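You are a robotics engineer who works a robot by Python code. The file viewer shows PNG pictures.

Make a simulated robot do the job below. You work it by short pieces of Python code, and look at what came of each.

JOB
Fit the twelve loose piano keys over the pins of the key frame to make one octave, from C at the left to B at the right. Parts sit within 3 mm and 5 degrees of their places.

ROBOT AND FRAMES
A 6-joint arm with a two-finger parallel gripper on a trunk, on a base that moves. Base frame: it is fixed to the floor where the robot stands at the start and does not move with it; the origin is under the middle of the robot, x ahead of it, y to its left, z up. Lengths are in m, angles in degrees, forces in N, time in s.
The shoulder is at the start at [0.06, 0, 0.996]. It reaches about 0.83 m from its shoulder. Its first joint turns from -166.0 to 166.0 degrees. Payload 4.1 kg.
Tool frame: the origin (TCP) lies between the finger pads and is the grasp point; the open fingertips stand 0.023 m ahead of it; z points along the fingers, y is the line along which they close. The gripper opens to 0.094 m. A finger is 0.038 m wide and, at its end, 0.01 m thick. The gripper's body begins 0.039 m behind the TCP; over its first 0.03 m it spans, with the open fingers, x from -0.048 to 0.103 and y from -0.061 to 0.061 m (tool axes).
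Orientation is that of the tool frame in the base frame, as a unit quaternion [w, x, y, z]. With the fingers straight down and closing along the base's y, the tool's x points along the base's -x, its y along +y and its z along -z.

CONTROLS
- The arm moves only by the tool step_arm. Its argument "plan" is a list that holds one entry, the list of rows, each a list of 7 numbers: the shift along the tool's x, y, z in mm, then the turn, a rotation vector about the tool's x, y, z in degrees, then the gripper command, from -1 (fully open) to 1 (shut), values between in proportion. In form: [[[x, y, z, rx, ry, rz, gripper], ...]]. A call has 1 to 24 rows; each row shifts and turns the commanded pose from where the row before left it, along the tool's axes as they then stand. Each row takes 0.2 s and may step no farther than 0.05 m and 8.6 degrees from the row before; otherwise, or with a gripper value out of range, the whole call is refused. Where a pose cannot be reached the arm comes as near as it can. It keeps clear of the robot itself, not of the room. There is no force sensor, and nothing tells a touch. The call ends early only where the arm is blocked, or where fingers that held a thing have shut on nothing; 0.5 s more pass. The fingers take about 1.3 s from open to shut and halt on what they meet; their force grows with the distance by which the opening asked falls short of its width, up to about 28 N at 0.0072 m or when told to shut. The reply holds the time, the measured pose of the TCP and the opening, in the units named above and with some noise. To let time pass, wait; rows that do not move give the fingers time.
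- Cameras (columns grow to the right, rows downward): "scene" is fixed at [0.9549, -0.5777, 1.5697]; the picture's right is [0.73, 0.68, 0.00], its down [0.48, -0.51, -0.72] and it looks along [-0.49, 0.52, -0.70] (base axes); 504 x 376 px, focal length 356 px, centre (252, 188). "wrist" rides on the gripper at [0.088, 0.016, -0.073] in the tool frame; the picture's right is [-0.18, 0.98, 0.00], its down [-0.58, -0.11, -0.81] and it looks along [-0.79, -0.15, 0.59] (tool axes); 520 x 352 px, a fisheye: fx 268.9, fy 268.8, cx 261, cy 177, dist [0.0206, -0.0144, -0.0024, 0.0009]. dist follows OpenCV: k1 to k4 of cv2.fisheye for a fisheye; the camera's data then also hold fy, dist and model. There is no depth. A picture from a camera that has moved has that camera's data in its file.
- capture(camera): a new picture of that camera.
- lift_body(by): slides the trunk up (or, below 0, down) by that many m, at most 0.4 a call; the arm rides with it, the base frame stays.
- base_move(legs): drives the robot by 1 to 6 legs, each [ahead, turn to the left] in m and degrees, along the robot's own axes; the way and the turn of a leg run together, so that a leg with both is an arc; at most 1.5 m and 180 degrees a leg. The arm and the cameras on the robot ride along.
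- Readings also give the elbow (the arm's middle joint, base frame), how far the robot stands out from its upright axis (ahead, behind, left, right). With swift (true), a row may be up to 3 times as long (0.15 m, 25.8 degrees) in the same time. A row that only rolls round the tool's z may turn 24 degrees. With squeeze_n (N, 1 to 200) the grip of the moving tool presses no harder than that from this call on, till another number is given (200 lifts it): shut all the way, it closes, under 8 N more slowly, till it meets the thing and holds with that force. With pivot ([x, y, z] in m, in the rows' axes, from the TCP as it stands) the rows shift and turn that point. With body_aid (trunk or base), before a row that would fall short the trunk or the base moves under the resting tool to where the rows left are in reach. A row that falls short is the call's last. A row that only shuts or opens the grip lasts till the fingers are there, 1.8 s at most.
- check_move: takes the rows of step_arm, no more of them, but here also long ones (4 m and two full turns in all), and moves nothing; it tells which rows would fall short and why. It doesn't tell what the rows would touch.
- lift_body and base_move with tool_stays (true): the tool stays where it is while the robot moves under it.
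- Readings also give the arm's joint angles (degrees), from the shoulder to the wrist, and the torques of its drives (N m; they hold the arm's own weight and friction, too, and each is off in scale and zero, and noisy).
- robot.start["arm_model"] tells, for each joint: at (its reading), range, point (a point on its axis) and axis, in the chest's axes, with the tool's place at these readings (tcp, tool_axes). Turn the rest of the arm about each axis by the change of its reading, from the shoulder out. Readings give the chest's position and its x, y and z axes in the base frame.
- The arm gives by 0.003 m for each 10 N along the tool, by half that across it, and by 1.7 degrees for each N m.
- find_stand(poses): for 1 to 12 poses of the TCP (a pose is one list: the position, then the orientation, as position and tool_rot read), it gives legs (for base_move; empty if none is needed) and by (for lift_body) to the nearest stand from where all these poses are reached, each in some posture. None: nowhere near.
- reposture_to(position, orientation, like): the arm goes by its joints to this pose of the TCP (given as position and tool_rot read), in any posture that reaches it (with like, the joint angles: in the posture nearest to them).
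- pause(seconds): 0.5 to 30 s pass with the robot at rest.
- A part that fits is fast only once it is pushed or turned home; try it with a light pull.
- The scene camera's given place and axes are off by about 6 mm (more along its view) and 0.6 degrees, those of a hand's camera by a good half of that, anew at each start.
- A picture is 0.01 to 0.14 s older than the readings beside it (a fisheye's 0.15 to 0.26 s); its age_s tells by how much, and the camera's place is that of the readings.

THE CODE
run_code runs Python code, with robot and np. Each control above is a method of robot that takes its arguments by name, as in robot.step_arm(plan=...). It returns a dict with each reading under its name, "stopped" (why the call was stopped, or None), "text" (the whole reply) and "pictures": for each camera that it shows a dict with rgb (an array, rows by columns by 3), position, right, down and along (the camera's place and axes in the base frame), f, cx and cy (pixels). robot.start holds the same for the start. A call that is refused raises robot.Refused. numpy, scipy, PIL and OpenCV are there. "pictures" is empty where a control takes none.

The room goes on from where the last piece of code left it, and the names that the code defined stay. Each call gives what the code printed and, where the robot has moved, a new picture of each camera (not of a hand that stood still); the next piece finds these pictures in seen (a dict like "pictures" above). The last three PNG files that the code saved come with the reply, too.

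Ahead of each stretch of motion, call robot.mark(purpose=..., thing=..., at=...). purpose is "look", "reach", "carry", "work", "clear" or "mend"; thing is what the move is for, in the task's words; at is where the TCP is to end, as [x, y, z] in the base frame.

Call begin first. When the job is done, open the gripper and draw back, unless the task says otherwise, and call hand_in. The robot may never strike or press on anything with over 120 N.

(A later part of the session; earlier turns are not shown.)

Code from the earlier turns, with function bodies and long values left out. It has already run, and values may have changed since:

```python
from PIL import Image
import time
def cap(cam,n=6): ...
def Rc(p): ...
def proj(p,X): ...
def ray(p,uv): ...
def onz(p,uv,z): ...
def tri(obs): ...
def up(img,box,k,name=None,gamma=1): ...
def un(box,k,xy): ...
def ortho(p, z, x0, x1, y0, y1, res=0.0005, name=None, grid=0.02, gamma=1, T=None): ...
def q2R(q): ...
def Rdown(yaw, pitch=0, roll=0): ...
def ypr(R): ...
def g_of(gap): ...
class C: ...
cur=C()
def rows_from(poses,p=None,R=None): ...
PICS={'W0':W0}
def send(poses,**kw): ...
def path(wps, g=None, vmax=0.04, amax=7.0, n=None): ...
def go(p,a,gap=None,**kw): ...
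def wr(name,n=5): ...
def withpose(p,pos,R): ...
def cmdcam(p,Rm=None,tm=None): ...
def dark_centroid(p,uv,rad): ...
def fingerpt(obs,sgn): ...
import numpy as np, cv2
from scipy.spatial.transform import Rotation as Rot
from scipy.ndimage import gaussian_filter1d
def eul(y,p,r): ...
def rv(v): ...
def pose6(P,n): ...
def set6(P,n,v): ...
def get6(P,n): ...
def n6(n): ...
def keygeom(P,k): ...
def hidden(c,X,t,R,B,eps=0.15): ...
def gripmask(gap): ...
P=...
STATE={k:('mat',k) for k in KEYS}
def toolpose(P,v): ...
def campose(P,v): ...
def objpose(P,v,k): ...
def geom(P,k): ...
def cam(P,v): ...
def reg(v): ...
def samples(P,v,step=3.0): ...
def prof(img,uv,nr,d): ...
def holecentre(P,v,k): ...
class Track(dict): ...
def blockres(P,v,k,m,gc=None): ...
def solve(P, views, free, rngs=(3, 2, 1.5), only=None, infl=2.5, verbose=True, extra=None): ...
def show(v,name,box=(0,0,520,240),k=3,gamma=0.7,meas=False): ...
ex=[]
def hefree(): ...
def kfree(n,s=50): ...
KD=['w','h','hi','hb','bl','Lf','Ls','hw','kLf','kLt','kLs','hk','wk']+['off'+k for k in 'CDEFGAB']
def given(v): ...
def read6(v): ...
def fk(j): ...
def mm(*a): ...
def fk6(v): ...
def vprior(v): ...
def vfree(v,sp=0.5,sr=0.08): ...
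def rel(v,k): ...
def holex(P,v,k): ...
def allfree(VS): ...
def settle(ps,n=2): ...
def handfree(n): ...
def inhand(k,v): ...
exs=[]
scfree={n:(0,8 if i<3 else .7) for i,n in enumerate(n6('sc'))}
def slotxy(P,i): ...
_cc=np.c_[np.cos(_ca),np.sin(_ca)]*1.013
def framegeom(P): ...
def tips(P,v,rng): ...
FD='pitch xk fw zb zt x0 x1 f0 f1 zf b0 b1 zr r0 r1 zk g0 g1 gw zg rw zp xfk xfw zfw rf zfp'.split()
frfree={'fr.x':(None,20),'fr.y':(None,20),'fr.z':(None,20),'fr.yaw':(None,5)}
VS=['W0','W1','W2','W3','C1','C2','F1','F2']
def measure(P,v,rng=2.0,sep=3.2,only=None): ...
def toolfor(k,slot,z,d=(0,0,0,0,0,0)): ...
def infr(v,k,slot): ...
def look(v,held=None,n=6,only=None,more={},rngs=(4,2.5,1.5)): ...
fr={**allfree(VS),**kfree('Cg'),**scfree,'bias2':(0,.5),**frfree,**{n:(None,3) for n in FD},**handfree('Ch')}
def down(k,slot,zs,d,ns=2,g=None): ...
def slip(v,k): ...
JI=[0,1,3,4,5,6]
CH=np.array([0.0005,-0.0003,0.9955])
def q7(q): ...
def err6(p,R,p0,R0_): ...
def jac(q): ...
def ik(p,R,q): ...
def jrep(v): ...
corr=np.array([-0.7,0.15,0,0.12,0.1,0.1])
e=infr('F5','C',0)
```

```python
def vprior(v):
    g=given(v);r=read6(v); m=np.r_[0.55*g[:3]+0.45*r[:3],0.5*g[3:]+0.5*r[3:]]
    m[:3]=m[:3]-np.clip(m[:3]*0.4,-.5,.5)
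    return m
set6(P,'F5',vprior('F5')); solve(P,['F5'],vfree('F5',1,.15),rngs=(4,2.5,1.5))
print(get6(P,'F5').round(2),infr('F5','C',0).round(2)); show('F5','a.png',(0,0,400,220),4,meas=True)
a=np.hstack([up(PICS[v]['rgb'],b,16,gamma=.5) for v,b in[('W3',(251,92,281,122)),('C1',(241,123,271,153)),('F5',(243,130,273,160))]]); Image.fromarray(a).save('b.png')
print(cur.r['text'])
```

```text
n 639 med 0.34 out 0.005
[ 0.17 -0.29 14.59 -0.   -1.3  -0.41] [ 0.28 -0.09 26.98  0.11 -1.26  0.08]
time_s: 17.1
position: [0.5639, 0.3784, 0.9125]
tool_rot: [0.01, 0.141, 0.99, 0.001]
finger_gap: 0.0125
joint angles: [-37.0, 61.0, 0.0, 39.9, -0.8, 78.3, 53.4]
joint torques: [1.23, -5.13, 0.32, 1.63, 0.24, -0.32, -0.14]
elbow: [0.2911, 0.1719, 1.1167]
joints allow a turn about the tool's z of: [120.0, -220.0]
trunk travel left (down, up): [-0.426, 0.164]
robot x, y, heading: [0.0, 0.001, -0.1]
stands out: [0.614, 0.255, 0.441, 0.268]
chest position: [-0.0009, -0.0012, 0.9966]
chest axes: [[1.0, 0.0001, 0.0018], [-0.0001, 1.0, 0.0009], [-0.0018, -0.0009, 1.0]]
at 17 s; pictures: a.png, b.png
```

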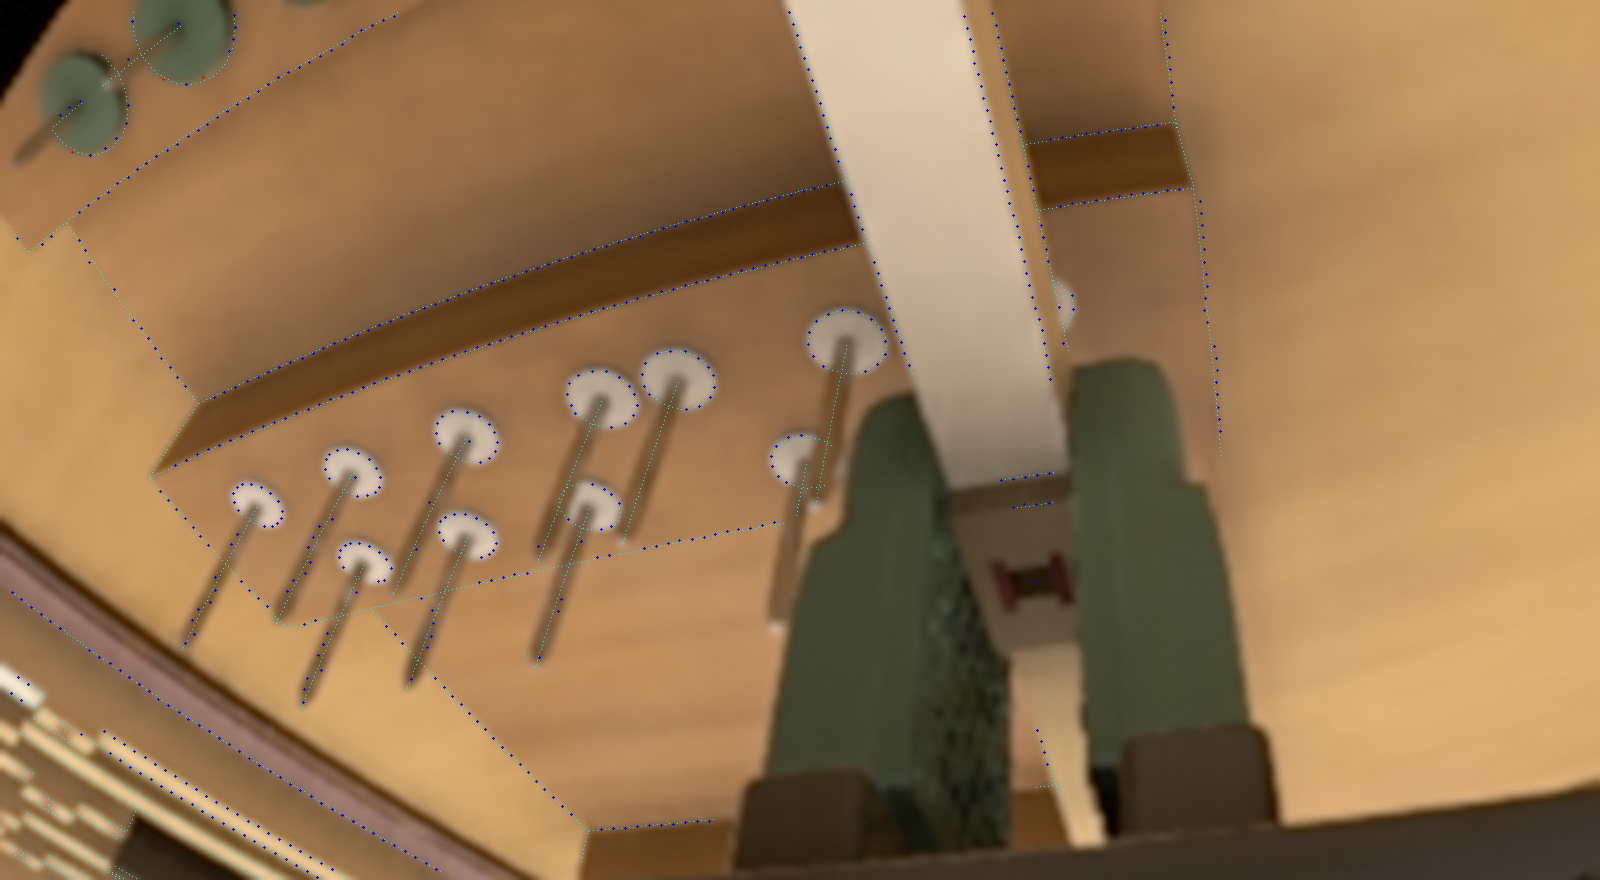

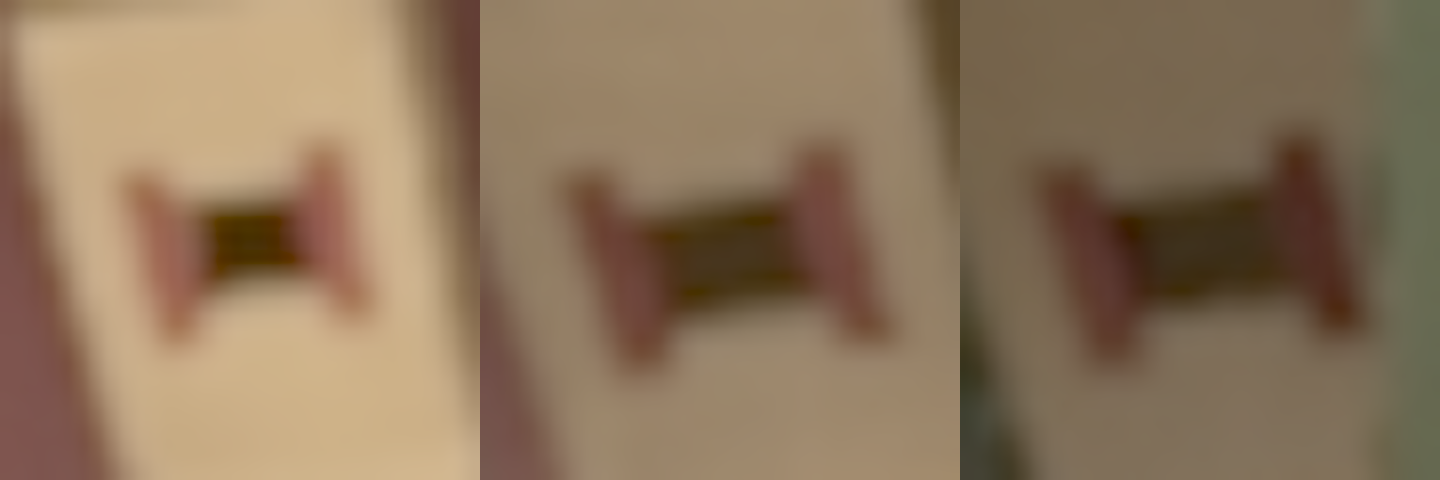

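```python
cS=cam(P,'S0')
for uv in[(323,102),(455,159),(0,309)]: print(onz(cS,uv,819.5).round(0))
print(P['fr.z']+P['zt'],P['fr.z']+P['zb'],P['zmat'])
d=(-80,58,0,0,0,0)
print(toolfor('C',0,-33.5,d))
ps=[(lambda t:(t[0],Rdown(*t[1]),1.))(t) for t in(toolfor('C',0,45),toolfor('C',0,48,(-50,50,0,0,0,0)),toolfor('C',0,20,d),toolfor('C',0,-33.5,d))]
print(robot.check_move(plan=[rows_from(ps)])['text'])
```

```text
[284. 558. 820.]
[817. 558. 820.]
[ 280. -684.  820.]
818.2979861474639 829.4983848828157 825.446463932129
(array([0.50450805, 0.45415261, 0.85116721]), array([-16.48390346,  -0.00178559,   0.21528571]))
every row is in reach
at 17 s; pictures: scene, wrist
```

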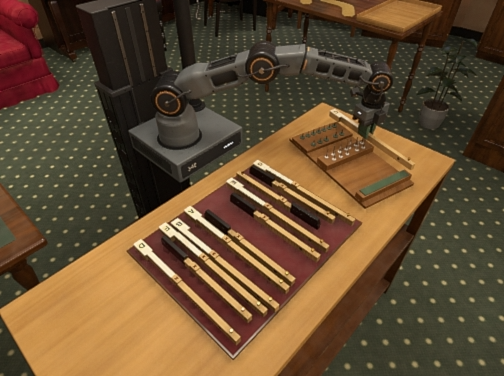

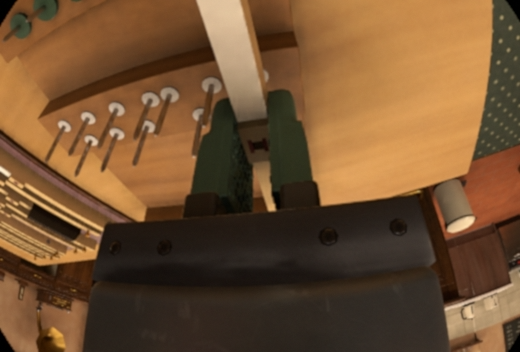

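```python
robot.mark(purpose='mend',thing='C key',at=[0.4785,0.462,0.852])
def P3(t,g=None): return (t[0],Rdown(*t[1]),cur.g if g is None else g)
def path_from(p0,R_,wps,g=None,**kw):
    sp,sR=cur.p,cur.R; cur.p,cur.R=p0,R_
    try: return path(wps,g,**kw)
    finally: cur.p,cur.R=sp,sR
ps=[P3(toolfor('C',0,z,corr)) for z in(20,28,35,42)]
ps+=path_from(*ps[-1][:2],[toolfor('C',0,50,(-10,10,0,0,0,0)),toolfor('C',0,40,(-60,52,0,0,0,0)),toolfor('C',0,0,d),toolfor('C',0,-28,d)],vmax=0.025)
ps+=[P3(toolfor('C',0,z,d)) for z in(-32,-34.3)]
send(settle(ps))
look('F6','C'); print(infr('F6','C',0).round(2)); slip('F6','C'); show('F6','a.png',meas=True)
```

```text
t 20.6 cmd [504.5 454.2 850.4] [-16.48  -0.     0.22] err [-0.8  0.9  1.5] [ 0.16  0.15 -0.  ] gap 0.0125 tq [0.19, -20.82, 0.49, -7.24, -0.11, -0.11, -0.14]
F6 cam in cmd tool [ 88.84  15.01 -70.28] [-0.114  0.041 -0.251] sd 5.551115123125783e-17
n 527 med 0.59 out 0.108
 fit [-0.81  0.09 -0.3   0.18  0.31  0.09] sd [0.11 0.13 0.16 0.05 0.06 0.04] prior [-0.43  0.03 -0.4   0.15  0.03  0.06] fk [-0.51 -0.01 -0.95  0.23  0.06  0.05]
[-80.98  57.83 -34.57   0.18   0.32  -0.  ]
 slip [ 0.15 -0.03 -0.03  0.08 -0.2  -0.04]
at 21 s; pictures: scene, wrist, a.png
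```

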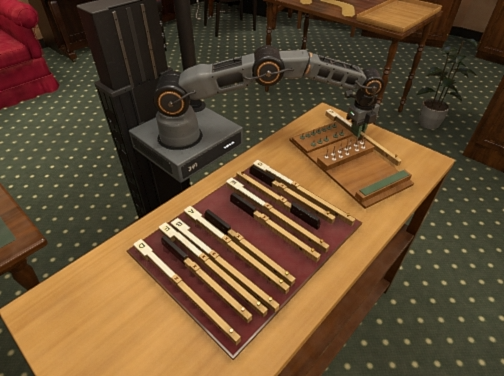

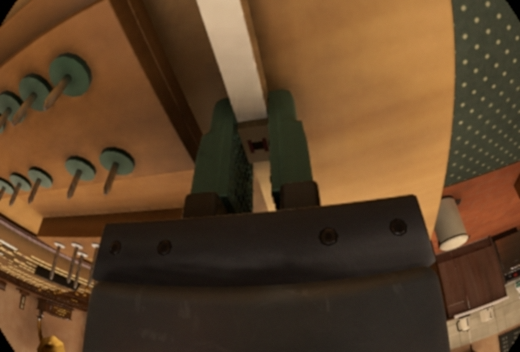

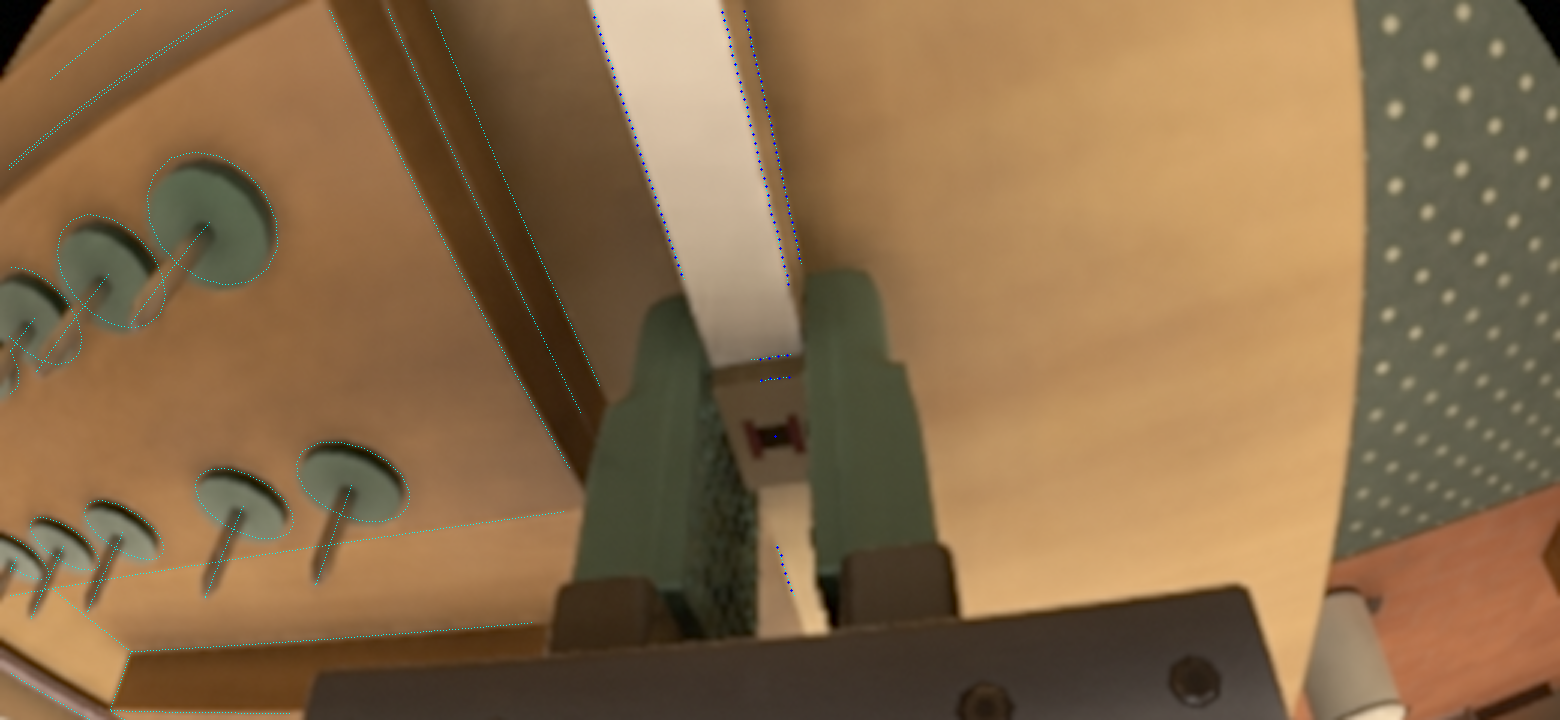

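```python
_fg2=framegeom
def framegeom(P):
    S,B=_fg2(P); T=[];BB=[]; pins=S[(S[:,6]==1)&(S[:,2]<-1)]
    for j,s in enumerate(pins):
        q=_cc*P['rf']+s[:2]
        for a,b in zip(q[:-1],q[1:]): T.append((*a,P['zf'],*b,P['zf'],2,500+j))
        for an in(15,30,45,60,75):
            cx,cy=P['rf']*np.cos(np.radians(an)),P['rf']*np.sin(np.radians(an)); BB.append((s[0]-cx,s[0]+cx,s[1]-cy,s[1]+cy,P['zf']-1,P['zfw']))
    return np.r_[S,np.array(T)],np.r_[B,np.array(BB)]
_fgc={}; _fg3=framegeom
def framegeom(P):
    key=tuple(P[n] for n in FD)
    if key not in _fgc:
        if len(_fgc)>200: _fgc.clear()
        _fgc[key]=_fg3(P)
    return _fgc[key]
P.update(rf=9.3,zfw=-9.3,zf=-12.5,f0=-156,x0=-161,zp=34.7)
def grip(gap): return send([(cur.p,cur.R,1.0 if gap==0 else g_of(gap/1000))])
grip(20)
ax=pose6(P,'fr')[1][:,0]
send(settle(path([(cur.p-ax*0.037+[0,0,0.001],(-16.5,0,0))],vmax=0.015)))
t_,R_=objpose(P,'F6','C'); tf,Rf=pose6(P,'fr'); set6(P,'Ct',np.r_[Rf.T@(t_-tf),0.2,0,0]); STATE['C']=('frame','Ct')
look('F7',None,more={**kfree('Ct',1),'Ct.z':(None,1)}); print(rel('F7','C').round(2),get6(P,'Ct').round(2)); show('F7','a.png',meas=True)
```

```text
t 21.4 cmd [504.5 454.2 850.4] [-16.48  -0.     0.22] err [-0.1 -0.1 -0.1] [ 0.16  0.15 -0.  ] gap 0.0206 tq [0.32, -20.36, 0.15, -6.91, -0.07, -0.21, -0.13]
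t 22.7 cmd [469.  464.7 851.4] [-16.5   0.    0. ] err [-0.8 -0.2  0.8] [0.18 0.03 0.23] gap 0.0206 tq [0.16, -18.74, 0.13, -7.39, -0.03, 0.03, -0.17]
F7 cam in cmd tool [ 87.73  13.62 -73.73] [-0.248  0.014 -0.284] sd 1.1102230246251565e-16
n 521 med 0.46 out 0.01
 fit [-0.43 -0.69 -0.31  0.36 -0.5   0.15] sd [0.11 0.16 0.18 0.06 0.07 0.05] prior [-0.19 -0.77  0.55  0.17 -0.09  0.22] fk [-0.3  -0.74  0.3   0.27 -0.06  0.19]
[ 31.27   0.33 -33.82  -0.23   0.44  -0.28] [-80.76 132.89 -36.     0.23   0.     0.  ]
at 23 s; pictures: scene, wrist, a.png
```

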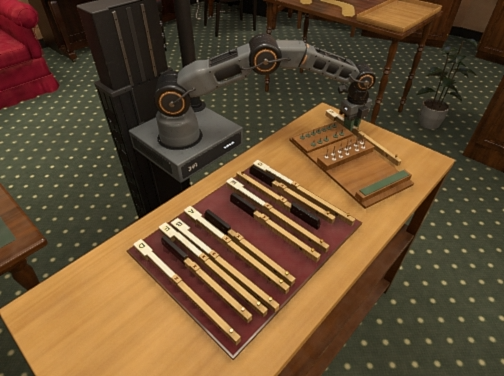

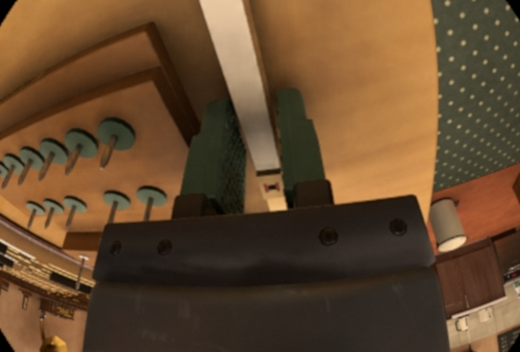

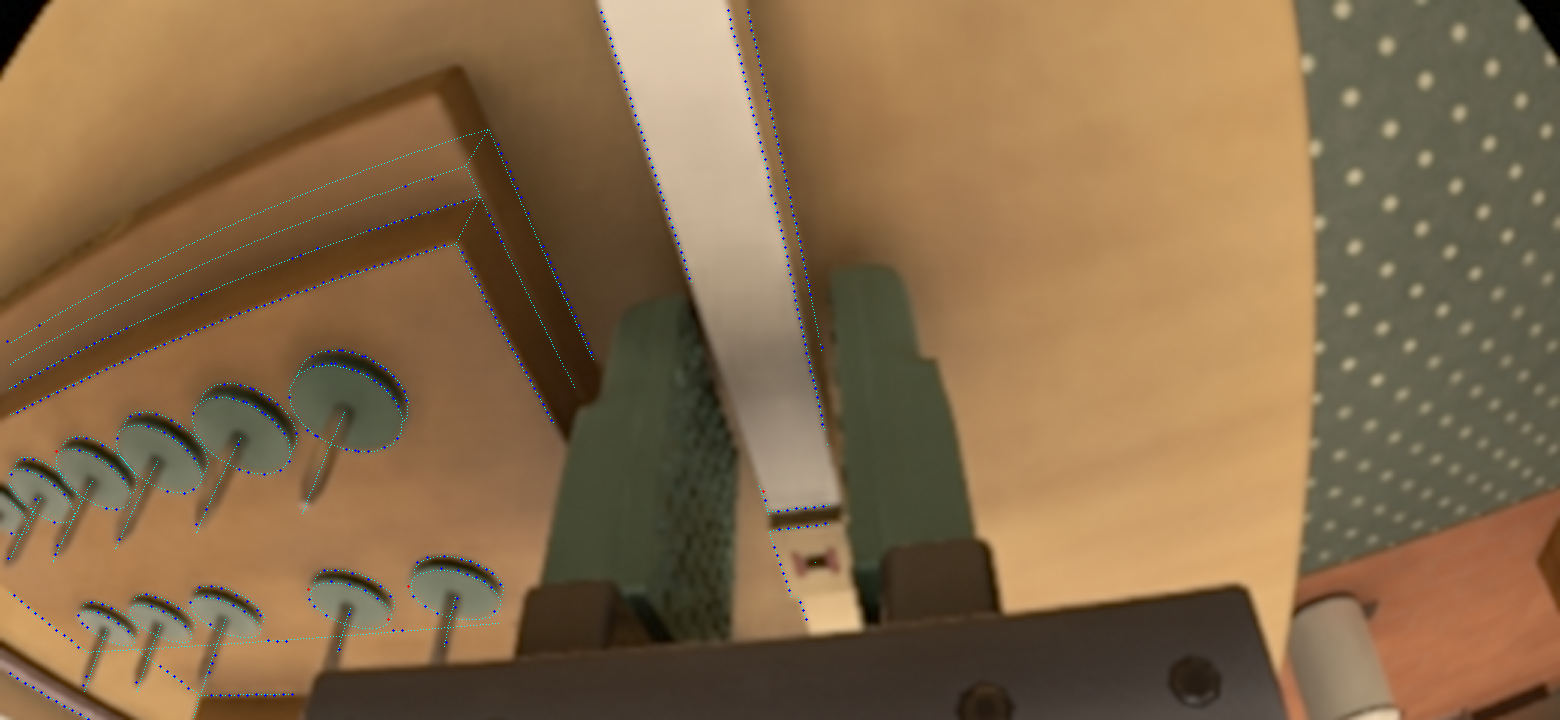

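```python
grip(0)
P['x0']=-171.; set6(P,'Ct2',get6(P,'Ct')); STATE['C']=('frame','Ct2')
look('F8',None,more={**kfree('Ct2',1),'Ct2.z':(None,.3)})
VS+=['F4','F5','F7','F8']
fr={**allfree(VS),**kfree('Cg'),**scfree,'bias2':(0,.5),**frfree,**{n:(None,3) for n in FD},**handfree('Ch'),**kfree('Ct',2),**kfree('Ct2',2),'Ct.z':(None,1),'Ct2.z':(None,1)}
t=time.time(); sd=solve(P,VS+['S0'],fr,rngs=(2.5,1.5),extra=ex+exs); print(time.time()-t)
for n in VS: print(n,np.round(get6(P,n),2),np.round(vprior(n),2))
for n in['he','sc','fr','Ch','Ct','Ct2']: print(n,np.round(get6(P,n),2))
print({n:round(P[n],2) for n in KD+['zmat','bias']}); print({n:round(P[n],2) for n in FD}); print(rel('F7','C').round(2),rel('F8','C').round(2))
for v in('F3','F4','F5'): print(infr(v,'C',0).round(2))
show('F8','a.png',(0,0,360,230),4,meas=True)
```

```text
t 23.5 cmd [469.  464.7 851.4] [-16.5   0.    0. ] err [-0.8 -0.1  0.6] [-0.41  0.03  0.23] gap 0.0116 tq [0.46, -18.91, 0.53, -7.05, -0.12, -0.04, -0.14]
F8 cam in cmd tool [ 88.8   15.81 -72.73] [-0.281 -0.067  0.184] sd 0.0
n 599 med 0.82 out 0.008
 fit [-0.84 -1.23 -1.13 -0.17 -0.57  0.02] sd [0.1  0.12 0.15 0.05 0.07 0.05] prior [-0.4  -0.16  0.2  -0.36 -0.13  0.22] fk [-0.16 -0.58 -0.21 -0.33 -0.06  0.2 ]
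n 13094 med 0.34 out 0.003
14.25877833366394
W0 [ 0.22 -0.21 -0.01 -0.04 -0.07 -0.02] [-0.06 -0.2  -0.17 -0.06 -0.05 -0.  ]
W1 [-1.99 -0.61 -0.43 -0.04  0.22 -0.09] [-0.42  0.28 -0.41  0.01  0.05  0.  ]
W2 [-3.47 -1.22  2.44 -0.01  0.4  -0.08] [-0.16  0.39  1.   -0.01  0.17 -0.06]
W3 [-1.27 -1.07  1.67 -0.09  0.33 -0.1 ] [ 0.4   0.21  0.72 -0.04  0.17 -0.07]
C1 [-0.15 -0.84  4.27 -0.15  0.21 -0.07] [ 0.53  0.2  -0.46 -0.14  0.13 -0.12]
C2 [ 0.51 -0.09 -0.36 -0.14  0.08 -0.11] [ 0.54  0.2  -0.38 -0.14  0.05 -0.12]
F1 [-0.47  0.32 -0.95 -0.06  0.1  -0.09] [-0.1   0.19 -0.32 -0.1   0.12 -0.13]
F2 [-0.54  0.42  0.49 -0.04 -0.12  0.02] [-0.69 -0.15  0.03 -0.09 -0.1   0.01]
F3 [ 0.36  0.18 -1.03  0.13  0.06 -0.24] [ 0.67 -0.15 -1.2   0.17  0.08 -0.26]
F4 [ 0.41  0.33  0.08 -0.22 -0.24 -0.19] [ 0.47  0.42  0.3  -0.21 -0.26 -0.15]
F5 [-0.11  0.23 14.63  0.02 -1.28 -0.42] [-0.13  0.72 14.28  0.1  -1.24 -0.37]
F7 [ 0.35 -0.64  0.23  0.18 -0.11  0.22] [-0.19 -0.77  0.55  0.17 -0.09  0.22]
F8 [-0.56 -0.38  0.19 -0.34 -0.11  0.24] [-0.4  -0.16  0.2  -0.36 -0.13  0.22]
he [-0.99  0.75  0.15  0.13 -0.19 -0.28]
sc [-0.3  -7.14 -0.85  0.16  0.16  0.65]
fr [538.36 305.76 853.52 -16.51   0.     0.  ]
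Ch [ -4.89   0.38 -31.16  -0.06  -0.05  -0.23]
Ct [-79.91 132.95 -35.37   0.1    0.     0.  ]
Ct2 [-80.33 132.48 -35.19  -0.3    0.     0.  ]
{'w': 12.45, 'h': 20.35, 'hi': 22.13, 'hb': 25.39, 'bl': 11.0, 'Lf': 158.7, 'Ls': 108.99, 'hw': 22.28, 'kLf': 127.4, 'kLt': 121.01, 'kLs': 32.86, 'hk': 33.8, 'wk': 9.19, 'offC': -5.06, 'offD': -0.94, 'offE': 2.91, 'offF': -6.81, 'offG': -2.84, 'offA': 1.14, 'offB': 4.98, 'Li': 12.1, 'zmat': 825.58, 'bias': 0.34}
{'pitch': 13.72, 'xk': 21.0, 'fw': 99.93, 'zb': -23.9, 'zt': -35.44, 'x0': -170.91, 'x1': 213.0, 'f0': -154.96, 'f1': -67.34, 'zf': -11.82, 'b0': -14.6, 'b1': 34.84, 'zr': -1.9, 'r0': 166.54, 'r1': 195.5, 'zk': -2.44, 'g0': 167.93, 'g1': 195.27, 'gw': 89.83, 'zg': -0.95, 'rw': 5.65, 'zp': 34.58, 'xfk': -83.93, 'xfw': -135.08, 'zfw': -8.58, 'rf': 9.36, 'zfp': 9.54}
[ 31.18   0.51 -33.47  -0.1    0.05  -0.25] [ 31.71   0.32 -33.25   0.02   0.04  -0.26]
[ 0.45 -0.61 38.17  0.11 -0.09 -0.31]
[ 0.42  0.55 28.54 -0.37 -0.28  0.15]
[ 0.26 -0.09 27.    0.11 -1.29  0.05]
at 24 s; pictures: scene, wrist, a.png
```

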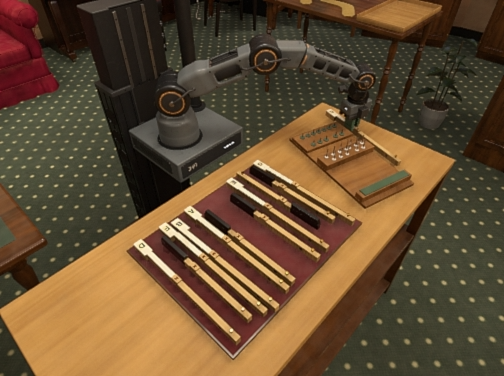

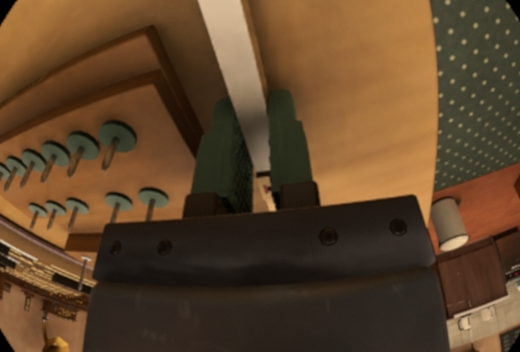

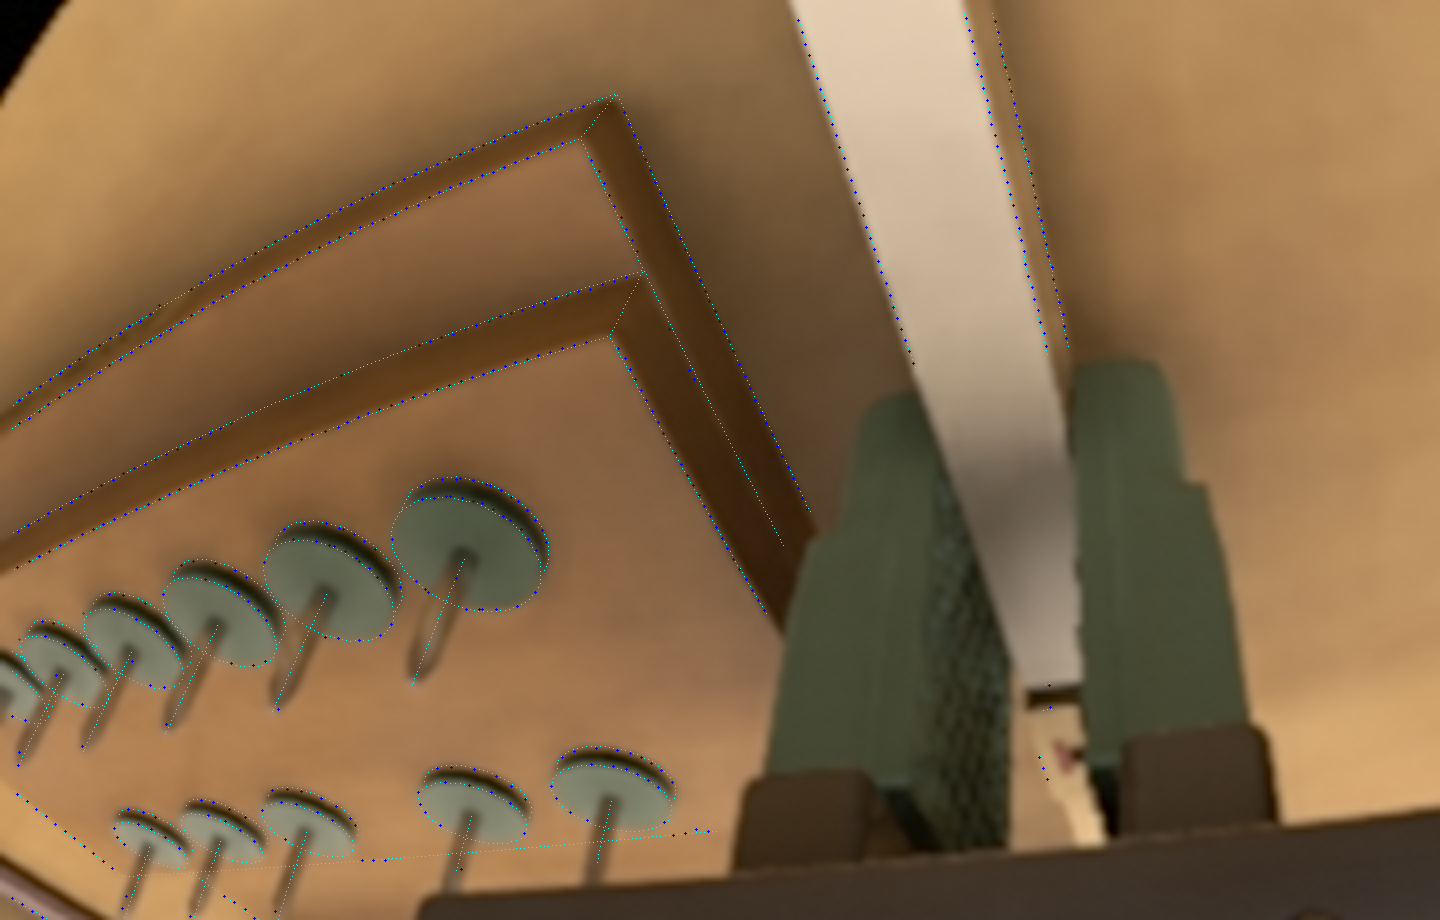

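```python
set6(P,'Ch0',get6(P,'Ch'))
for v,p in PICS.items():
    if p['state'].get('C')==('hand','Ch'): p['state']['C']=('hand','Ch0')
def btnx(P,v,k,rng):
    S=keygeom(P,k)[0]; t,R=objpose(P,v,k); c=cam(P,v); out=[]
    for x,z,sgn in((-P['bl'],P['hb'],1),(-P['Li'],P['hi'],-1)):
        i=np.where((S[:,0]==x)&(S[:,3]==x)&(S[:,2]==z)&(S[:,5]==z))[0][0]
        tt=np.linspace(.13,.42,6); X=(S[i,:3]+tt[:,None]*(S[i,3:6]-S[i,:3]))@R.T+t
        uv=proj(c,X); tg=proj(c,X+R[:,1]*.05)-uv; tg/=np.linalg.norm(tg,axis=1,keepdims=True); nr=np.c_[-tg[:,1],tg[:,0]]
        d=np.arange(-rng-2.5,rng+2.51,.05); a=prof(PICS[v]['lin'],uv,nr,d); g=gaussian_filter1d(a,10,axis=1,order=1).sum(2)*20*sgn
        for j in range(len(tt)):
            m=np.where(abs(d)<=rng,g[j],-9).argmax()
            if abs(d[m])>rng-.1 or g[j,m]<.03: continue
            lo,hi_=sorted([a[j,m-40].sum(),a[j,m+40].sum()])
            out.append((0,i,tt[j],*(uv[j]+d[m]*nr[j]),*nr[j],sgn*(hi_-lo)/(hi_+lo),.15))
    return np.array(out).reshape(-1,9)
_m3=measure
def measure(P,v,rng=2.0,sep=3.2,only=None):
    m=_m3(P,v,rng,sep,only); k=PICS[v].get('held')
    if k and k in m and k[0]!='k' and 8<rel(v,k)[0]<45: m[k]=np.r_[m[k],btnx(P,v,k,rng)]
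    return m
PICS['F8']['held']='C'
solve(P,['F8'],{**vfree('F8'),**kfree('Ct2',1)},rngs=(1.5,)); print(rel('F8','C').round(2),get6(P,'Ct2').round(2))
inhand('C','F8')
robot.mark(purpose='carry',thing='C key',at=list(toolfor('C',0,0)[0]))
ps=path([toolfor('C',0,-10,d),toolfor('C',0,35,(-65,54,0,0,0,0)),toolfor('C',0,52,(-12,14,0,0,0,0)),toolfor('C',0,44),toolfor('C',0,39)],vmax=0.025)
send(settle(ps,2))
look('F9','C'); print(infr('F9','C',0).round(2)); slip('F9','C'); show('F9','a.png',meas=True)
```

```text
n 633 med 0.3 out 0.003
[ 31.76   0.32 -33.26   0.03   0.04  -0.27] [-80.29 132.49 -35.19  -0.29   0.     0.  ]
t 25.8 cmd [529.2 386.7 925.8] [-16.54  -0.04   0.27] err [-0.7 -2.5 -0.3] [-0.37  0.18 -0.06] gap 0.0116 tq [0.02, -18.51, 0.63, -7.87, -0.07, -0.04, -0.11]
F9 cam in cmd tool [ 87.38  14.77 -73.22] [0.048 0.005 0.192] sd 5.551115123125783e-17
n 620 med 0.35 out 0.0
 fit [-0.67 -1.43  0.9  -0.33  0.13 -0.01] sd [0.16 0.11 0.18 0.05 0.06 0.03] prior [-0.07 -1.8   0.11 -0.34  0.06 -0.04] fk [-0.91 -1.43 -0.5  -0.2   0.16 -0.04]
[-0.3  -1.77 39.83 -0.33  0.12 -0.05]
 slip [-0.1   0.03  0.04 -0.05  0.14  0.09]
at 26 s; pictures: scene, wrist, a.png
```

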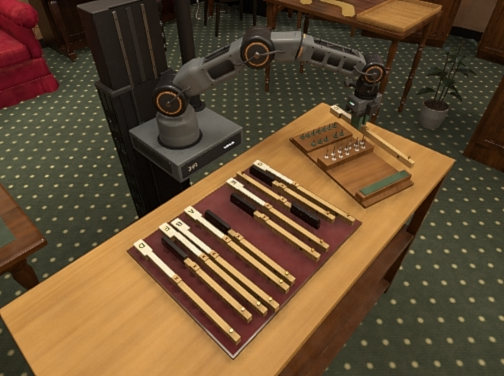

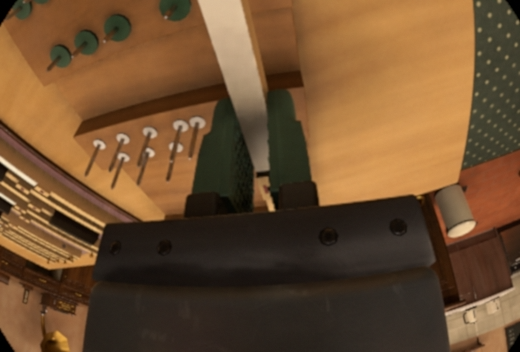

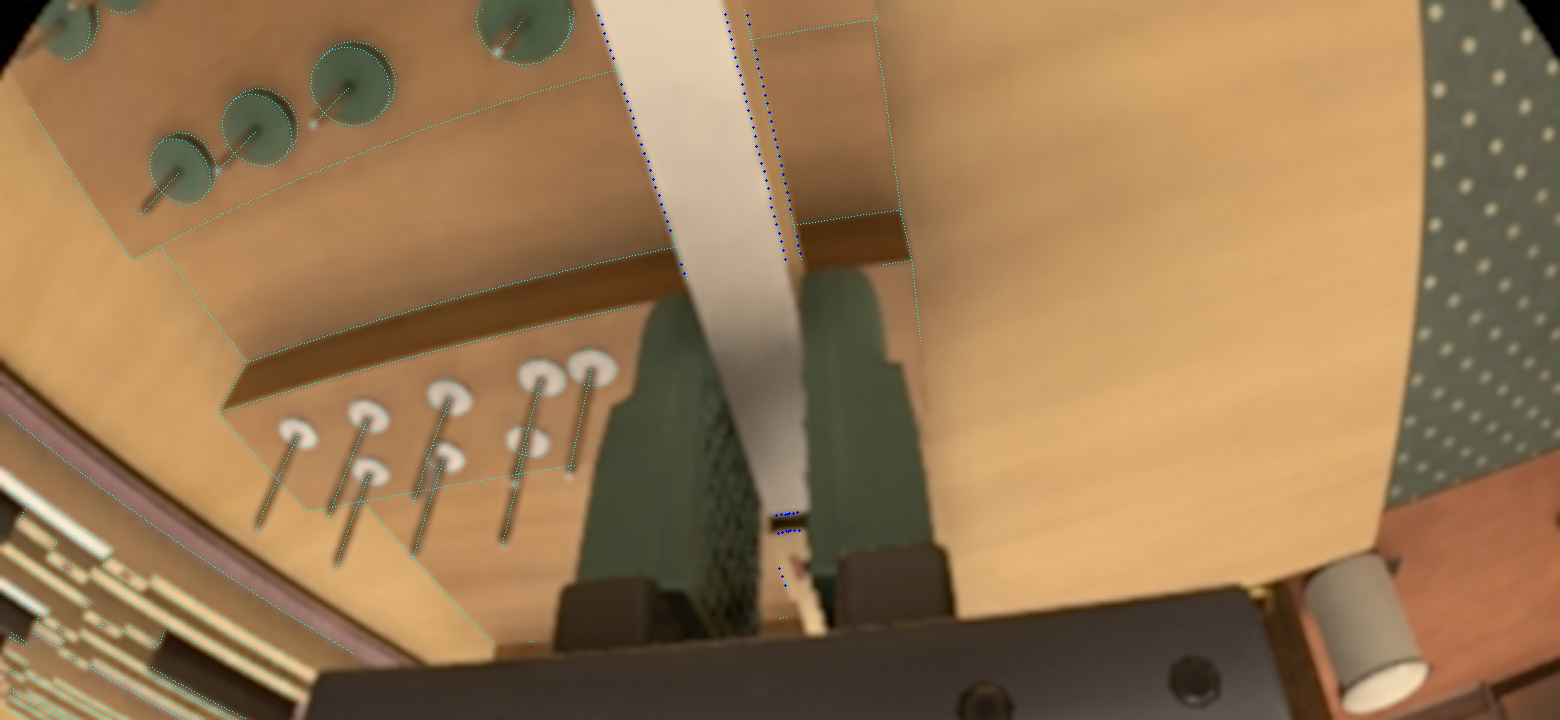

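```python
def ramp(k,slot,zs,d0,d1,nr=3,ns=2):
    d0=np.array(d0,float);d1=np.array(d1,float)
    ps=[P3(toolfor(k,slot,z,d0+(d1-d0)*min(1,(i+1)/nr))) for i,z in enumerate(zs)]
    return send(settle(ps,ns))
def rep(v,k,slot):
    e=infr(v,k,slot); L=135 if k[0]!='k' else 105; print(' >>',k,e.round(2),'front y',round(e[1]-np.radians(e[3])*L,2),'front z',round(e[2]+np.radians(e[4])*L,2)); return e
c1=np.array([0.3,1.6,0,0.25,-0.1,0])
ramp('C',0,[38,37,36],np.zeros(6),c1)
look('F10','C'); rep('F10','C',0); jrep('F9'); jrep('F10')
```

```text
t 27.1 cmd [529.8 388.  922.7] [-16.29  -0.14   0.27] err [ 0.3 -0.3 -0.1] [-0.03  0.38 -0.19] gap 0.0118 tq [0.48, -18.71, 0.15, -7.76, -0.01, -0.07, -0.16]
F10 cam in cmd tool [ 87.2   15.01 -72.73] [-0.112  0.284 -0.123] sd 5.551115123125783e-17
n 611 med 0.4 out 0.0
 fit [-0.57 -0.52  0.22 -0.08  0.3   0.04] sd [0.17 0.11 0.19 0.05 0.07 0.03] prior [ 0.25 -0.49 -0.16 -0.01  0.28  0.04] fk [-0.47 -0.19  0.39  0.02  0.24  0.12]
 >> C [-0.27  0.87 36.05  0.17  0.2  -0.05] front y 0.47 front z 36.53
F9 q [-39.51  53.3   51.37   0.13  75.09  56.03] dq [ 0.08 -0.35  0.49  0.07 -0.03  0.23] read-q [ 0.11 -0.2   0.43  0.07 -0.09  0.07] [-0.0001, -0.0002, 0.9955] [0.0001, 0.0001, 1.0]
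F10 q [-39.59  53.77  51.03   0.04  74.9   55.88] dq [ 0.07 -0.05  0.05  0.23  0.21 -0.05] read-q [ 0.09  0.03 -0.13  0.26  0.2  -0.18] [0.0, -0.0002, 0.9955] [0.0001, 0.0001, 1.0]
at 27 s; pictures: scene, wrist
```

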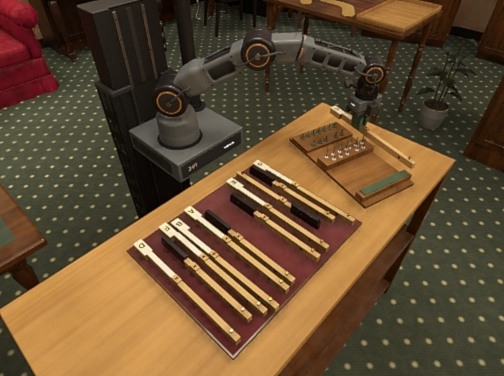

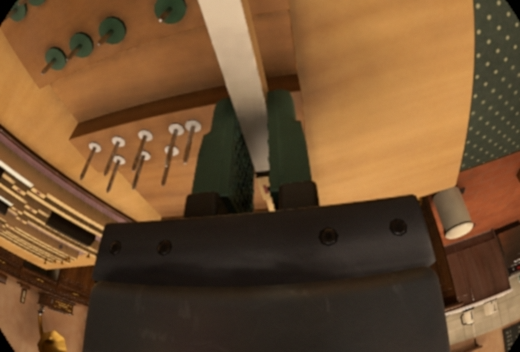

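```python
c2=np.array([0.4,0.95,0,0.15,-0.15,0])
r=ramp('C',0,[35.5,34.5,33,31,29],c1,c2,nr=2)
look('F11','C'); e=rep('F11','C',0); jrep('F11')
if e[2]<30.5:
    ramp('C',0,[27,23,18,14,12],c2,c2); look('F12','C'); e=rep('F12','C',0); jrep('F12'); slip('F12','C')
```

```text
t 28.6 cmd [529.7 387.4 915.7] [-16.39  -0.19   0.27] err [-1.5 -0.5  0.2] [ 0.07  0.43 -0.19] gap 0.0118 tq [0.33, -19.12, 0.11, -7.56, -0.1, -0.15, -0.14]
F11 cam in cmd tool [ 87.44  16.54 -72.63] [-0.032  0.348 -0.163] sd 1.1102230246251565e-16
n 588 med 0.39 out 0.0
 fit [-0.2  -0.48  0.    0.04  0.36  0.02] sd [0.16 0.12 0.18 0.05 0.07 0.03] prior [-0.2  -0.05 -0.13  0.06  0.35  0.02] fk [-0.11 -0.6   0.16  0.12  0.36  0.07]
 >> C [ 0.14  0.41 28.81  0.19  0.2  -0.08] front y -0.04 front z 29.27
F11 q [-39.57  53.95  51.92   0.    73.8   55.97] dq [ 0.09  0.1  -0.18  0.25  0.35 -0.2 ] read-q [ 0.17  0.15 -0.32  0.3   0.4  -0.37] [-0.0001, -0.0001, 0.9955] [0.0, 0.0002, 1.0]
t 30.1 cmd [529.7 387.4 898.7] [-16.39  -0.19   0.27] err [-0.4 -0.   0.4] [ 0.07  0.32 -0.17] gap 0.0118 tq [0.7, -19.27, 0.57, -7.14, -0.21, -0.21, -0.15]
F12 cam in cmd tool [ 88.95  15.99 -73.53] [ 0.022  0.351 -0.147] sd 1.1102230246251565e-16
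n 541 med 0.5 out 0.0
 fit [-0.23 -0.2   0.86  0.05  0.32  0.05] sd [0.15 0.1  0.17 0.05 0.07 0.05] prior [-0.44  0.02  0.23  0.05  0.3  -0.01] fk [ 0.16 -0.39  0.15  0.01  0.36  0.06]
 >> C [ 0.05  0.7  12.68  0.2   0.17 -0.04] front y 0.23 front z 13.08
F12 q [-39.57  54.86  53.19   0.    71.63  55.97] dq [ 0.07  0.05 -0.24  0.25  0.4  -0.2 ] read-q [ 0.17  0.24 -0.49  0.3   0.47 -0.27] [-0.0001, -0.0001, 0.9955] [0.0, 0.0002, 1.0]
 slip [-0.13 -0.03  0.04 -0.11  0.15  0.05]
at 30 s; pictures: scene, wrist
```

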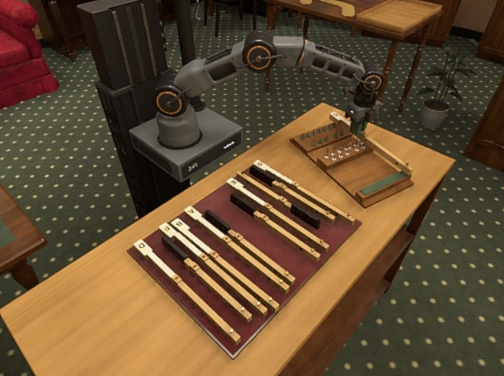

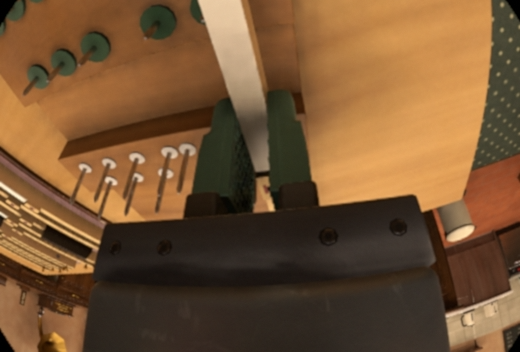

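```python
c3=np.array([0.4,0.6,0,0.1,-0.2,0])
ramp('C',0,[11,9,6.5,4,1.5,0,-1],c2,c3,nr=2); look('F13','C'); e=rep('F13','C',0); jrep('F13'); slip('F13','C')
up(PICS['F13']['rgb'],(120,60,360,220),6,'a.png',gamma=.6);
```

```text
t 32.0 cmd [529.6 387.1 885.7] [-16.44  -0.24   0.27] err [-1.2 -0.8  2.3] [ 0.12 -0.43 -0.06] gap 0.0118 tq [0.4, -17.84, 0.36, -5.99, -0.03, -0.19, -0.14]
F13 cam in cmd tool [ 88.8   16.36 -73.44] [-0.134 -0.398 -0.303] sd 5.551115123125783e-17
n 551 med 0.53 out 0.0
 fit [-0.53 -0.02  1.5   0.1  -0.39 -0.02] sd [0.11 0.09 0.14 0.04 0.06 0.05] prior [-0.22 -0.04  1.31  0.15 -0.45 -0.1 ] fk [ 0.08  0.05  1.96  0.14 -0.42  0.03]
 >> C [ 0.12  0.54  0.72  0.2  -0.58  0.1 ] front y 0.08 front z -0.66
F13 q [-39.57  55.56  54.16  -0.04  69.93  56.03] dq [-0.11 -0.45  0.57 -0.28 -0.42  0.11] read-q [-0.03 -0.26  0.14 -0.26 -0.23 -0.03] [-0.0002, -0.0002, 0.9955] [-0.0001, 0.0, 1.0]
 slip [-0.11  0.    0.03 -0.07  0.13  0.03]
at 32 s; pictures: scene, wrist, a.png
```

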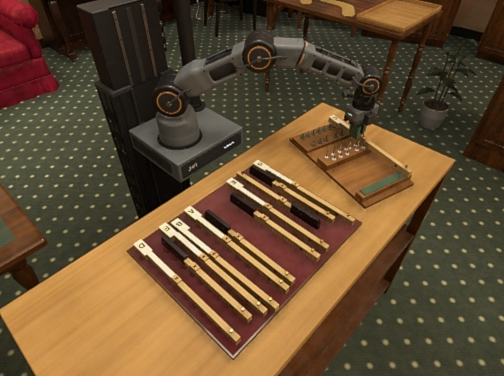

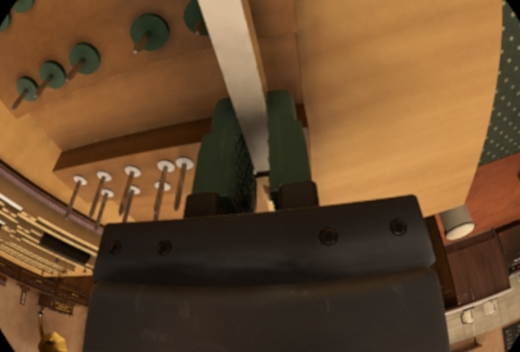

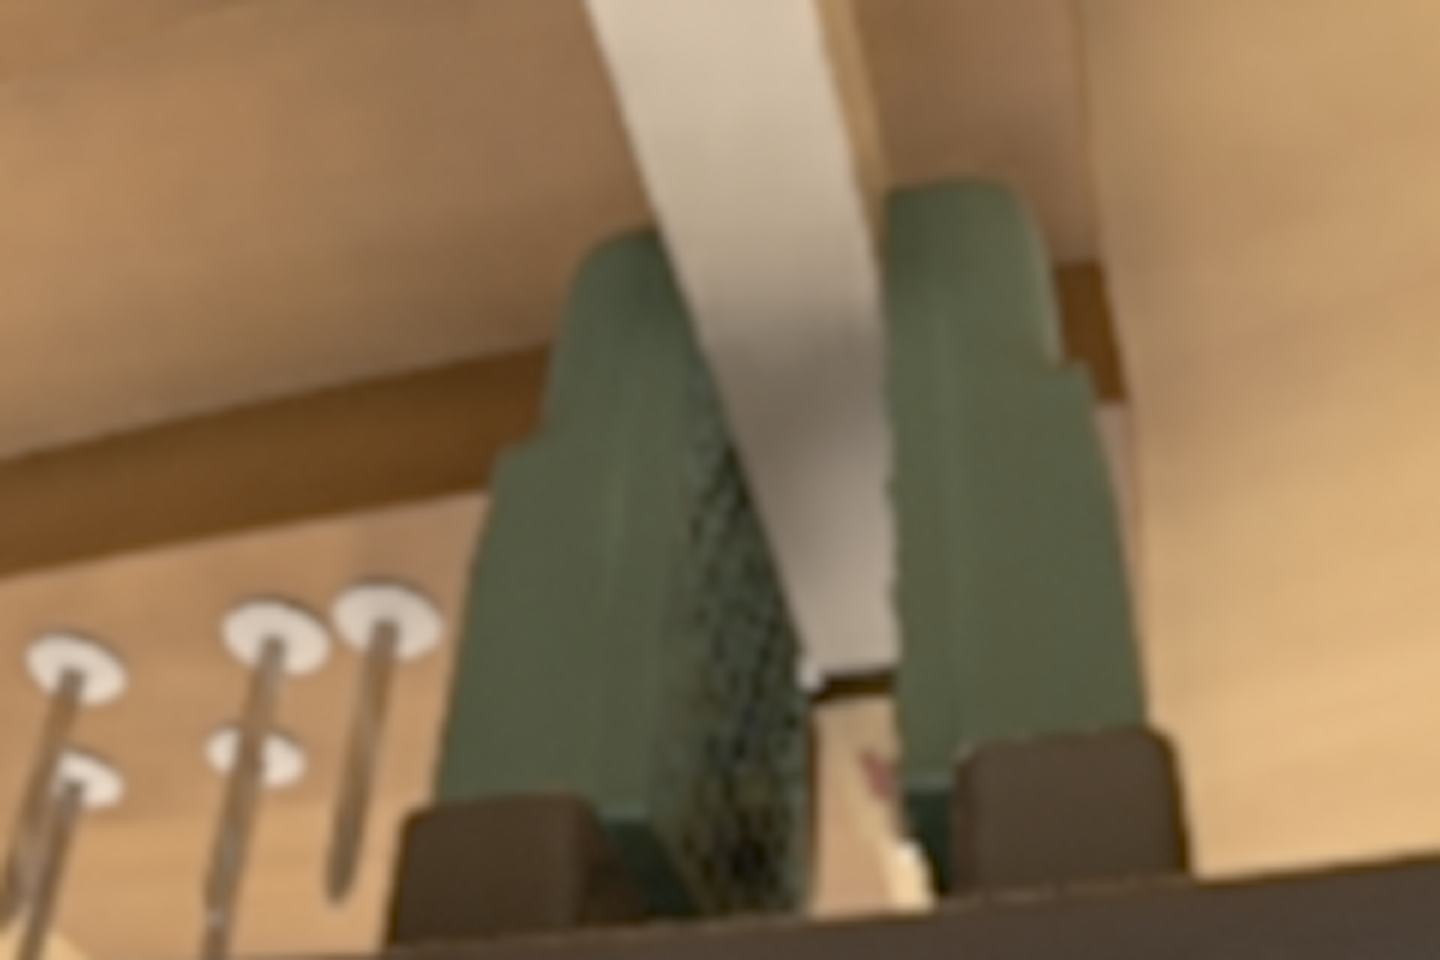

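```python
robot.mark(purpose='work',thing='C key',at=list(toolfor('C',0,0)[0]))
ramp('C',0,[-2.5,-4,-5.5],c3,c3); look('F14','C'); e=rep('F14','C',0); slip('F14','C')
ramp('C',0,[-3,0,2.5],c3,c3); look('F15','C'); e=rep('F15','C',0); slip('F15','C')
```

```text
t 33.1 cmd [529.6 387.1 881.2] [-16.44  -0.24   0.27] err [-1.3 -0.6  6.6] [ 0.   -0.41  0.06] gap 0.0118 tq [0.55, -13.17, 0.51, -3.93, 0.21, -0.3, -0.18]
F14 cam in cmd tool [ 89.75  16.09 -76.14] [-0.09  -0.654 -0.086] sd 5.551115123125783e-17
n 558 med 0.55 out 0.0
 fit [-0.68  0.15  5.84  0.05 -0.74 -0.05] sd [0.11 0.09 0.14 0.04 0.06 0.05] prior [-0.53 -0.14  4.95 -0.02 -0.58 -0.09] fk [-1.71  0.18  5.8   0.05 -0.55 -0.23]
 >> C [ 0.12  0.67  0.74  0.15 -0.92  0.16] front y 0.31 front z -1.43
 slip [-0.09  0.01  0.03 -0.06  0.09  0.01]
t 34.3 cmd [529.6 387.1 889.2] [-16.44  -0.24   0.27] err [ 0.7  0.3 -0.7] [ 0.23  0.25 -0.15] gap 0.0118 tq [0.08, -19.57, 0.44, -7.27, -0.35, -0.31, -0.12]
F15 cam in cmd tool [ 87.62  16.6  -72.33] [ 0.01   0.277 -0.162] sd 1.1102230246251565e-16
n 549 med 0.59 out 0.002
 fit [-0.27 -0.29 -0.89  0.07  0.23 -0.02] sd [0.11 0.09 0.14 0.04 0.06 0.05] prior [ 0.37  0.18 -0.42  0.14  0.23 -0.02] fk [-0.03  0.51 -0.36  0.13  0.21 -0.01]
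 >> C [ 0.1   0.24  1.49  0.17  0.01 -0.08] front y -0.17 front z 1.52
 slip [-0.08 -0.04  0.05 -0.1   0.11  0.01]
at 34 s; pictures: scene, wrist
```

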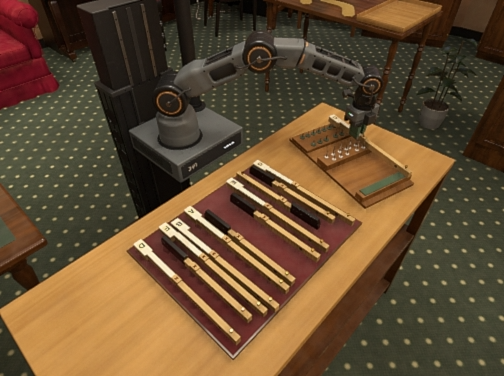

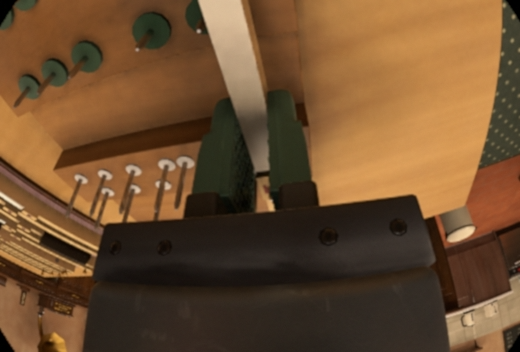

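```python
def seated(k,slot):
    set6(P,k+'f',[*slotxy(P,slot),0.5,0,0,0]); STATE[k]=('frame',k+'f')
def ffree(k): n=k+'f'; return {n+'.x':(None,1),n+'.y':(None,1),n+'.z':(None,2),n+'.yaw':(None,.5),n+'.pitch':(None,1),n+'.roll':(None,1)}
def grasp_pose(k,dx,dz,dy=0):
    t,R=pose6(P,STATE[k][1]); yaw=P[STATE[k][1]+'.yaw']; yaw=(yaw+90)%180-90
    return (t+[0,0,P['zmat']]+R@[dx,0,dz]+eul(yaw,0,0)@[0,dy-0.3,0])/1000,np.array([yaw,0,0.2])
def above(t,dz,dx=0,dy=0): return (t[0]+mm(dx,dy,dz),t[1])
robot.mark(purpose='clear',thing='C key',at=list(toolfor('C',0,45)[0]))
p_,a_=toolfor('C',0,0.5,c3)
send([(p_,Rdown(*a_),1.0),(p_,Rdown(*a_),g_of(0.022))])
seated('C',0)
send(settle(path([toolfor('C',0,25,c3),toolfor('C',0,48,(-8,-18,0,0,0,0))],vmax=0.02)))
look('F16',more=ffree('C')); rep('F16','C',0); show('F16','a.png',meas=True)
```

```text
t 35.2 cmd [529.6 387.1 887.2] [-16.44  -0.24   0.27] err [-0.5  1.   0.6] [ 0.23  0.14 -0.14] gap 0.0217 tq [0.27, -19.18, 0.44, -6.64, -0.11, -0.17, -0.1]
t 36.5 cmd [516.4 371.7 934.8] [-16.54  -0.04   0.27] err [-1.9  0.   0.3] [ 0.33 -0.05 -0.02] gap 0.0217 tq [-0.14, -17.76, 0.31, -7.59, -0.07, -0.02, -0.13]
F16 cam in cmd tool [ 90.07  13.94 -70.53] [-0.012 -0.195 -0.324] sd 5.551115123125783e-17
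n 602 med 0.38 out 0.0
 fit [-0.9  -0.11 -0.81  0.18 -0.32 -0.01] sd [0.13 0.08 0.16 0.04 0.05 0.03] prior [-1.37 -0.48 -0.52  0.27 -0.16 -0.05] fk [-0.77 -0.16 -0.26  0.15 -0.19 -0.02]
 >> C [ 0.    0.17 -0.15  0.02 -0.16 -0.07] front y 0.13 front z -0.52
at 37 s; pictures: scene, wrist, a.png
```

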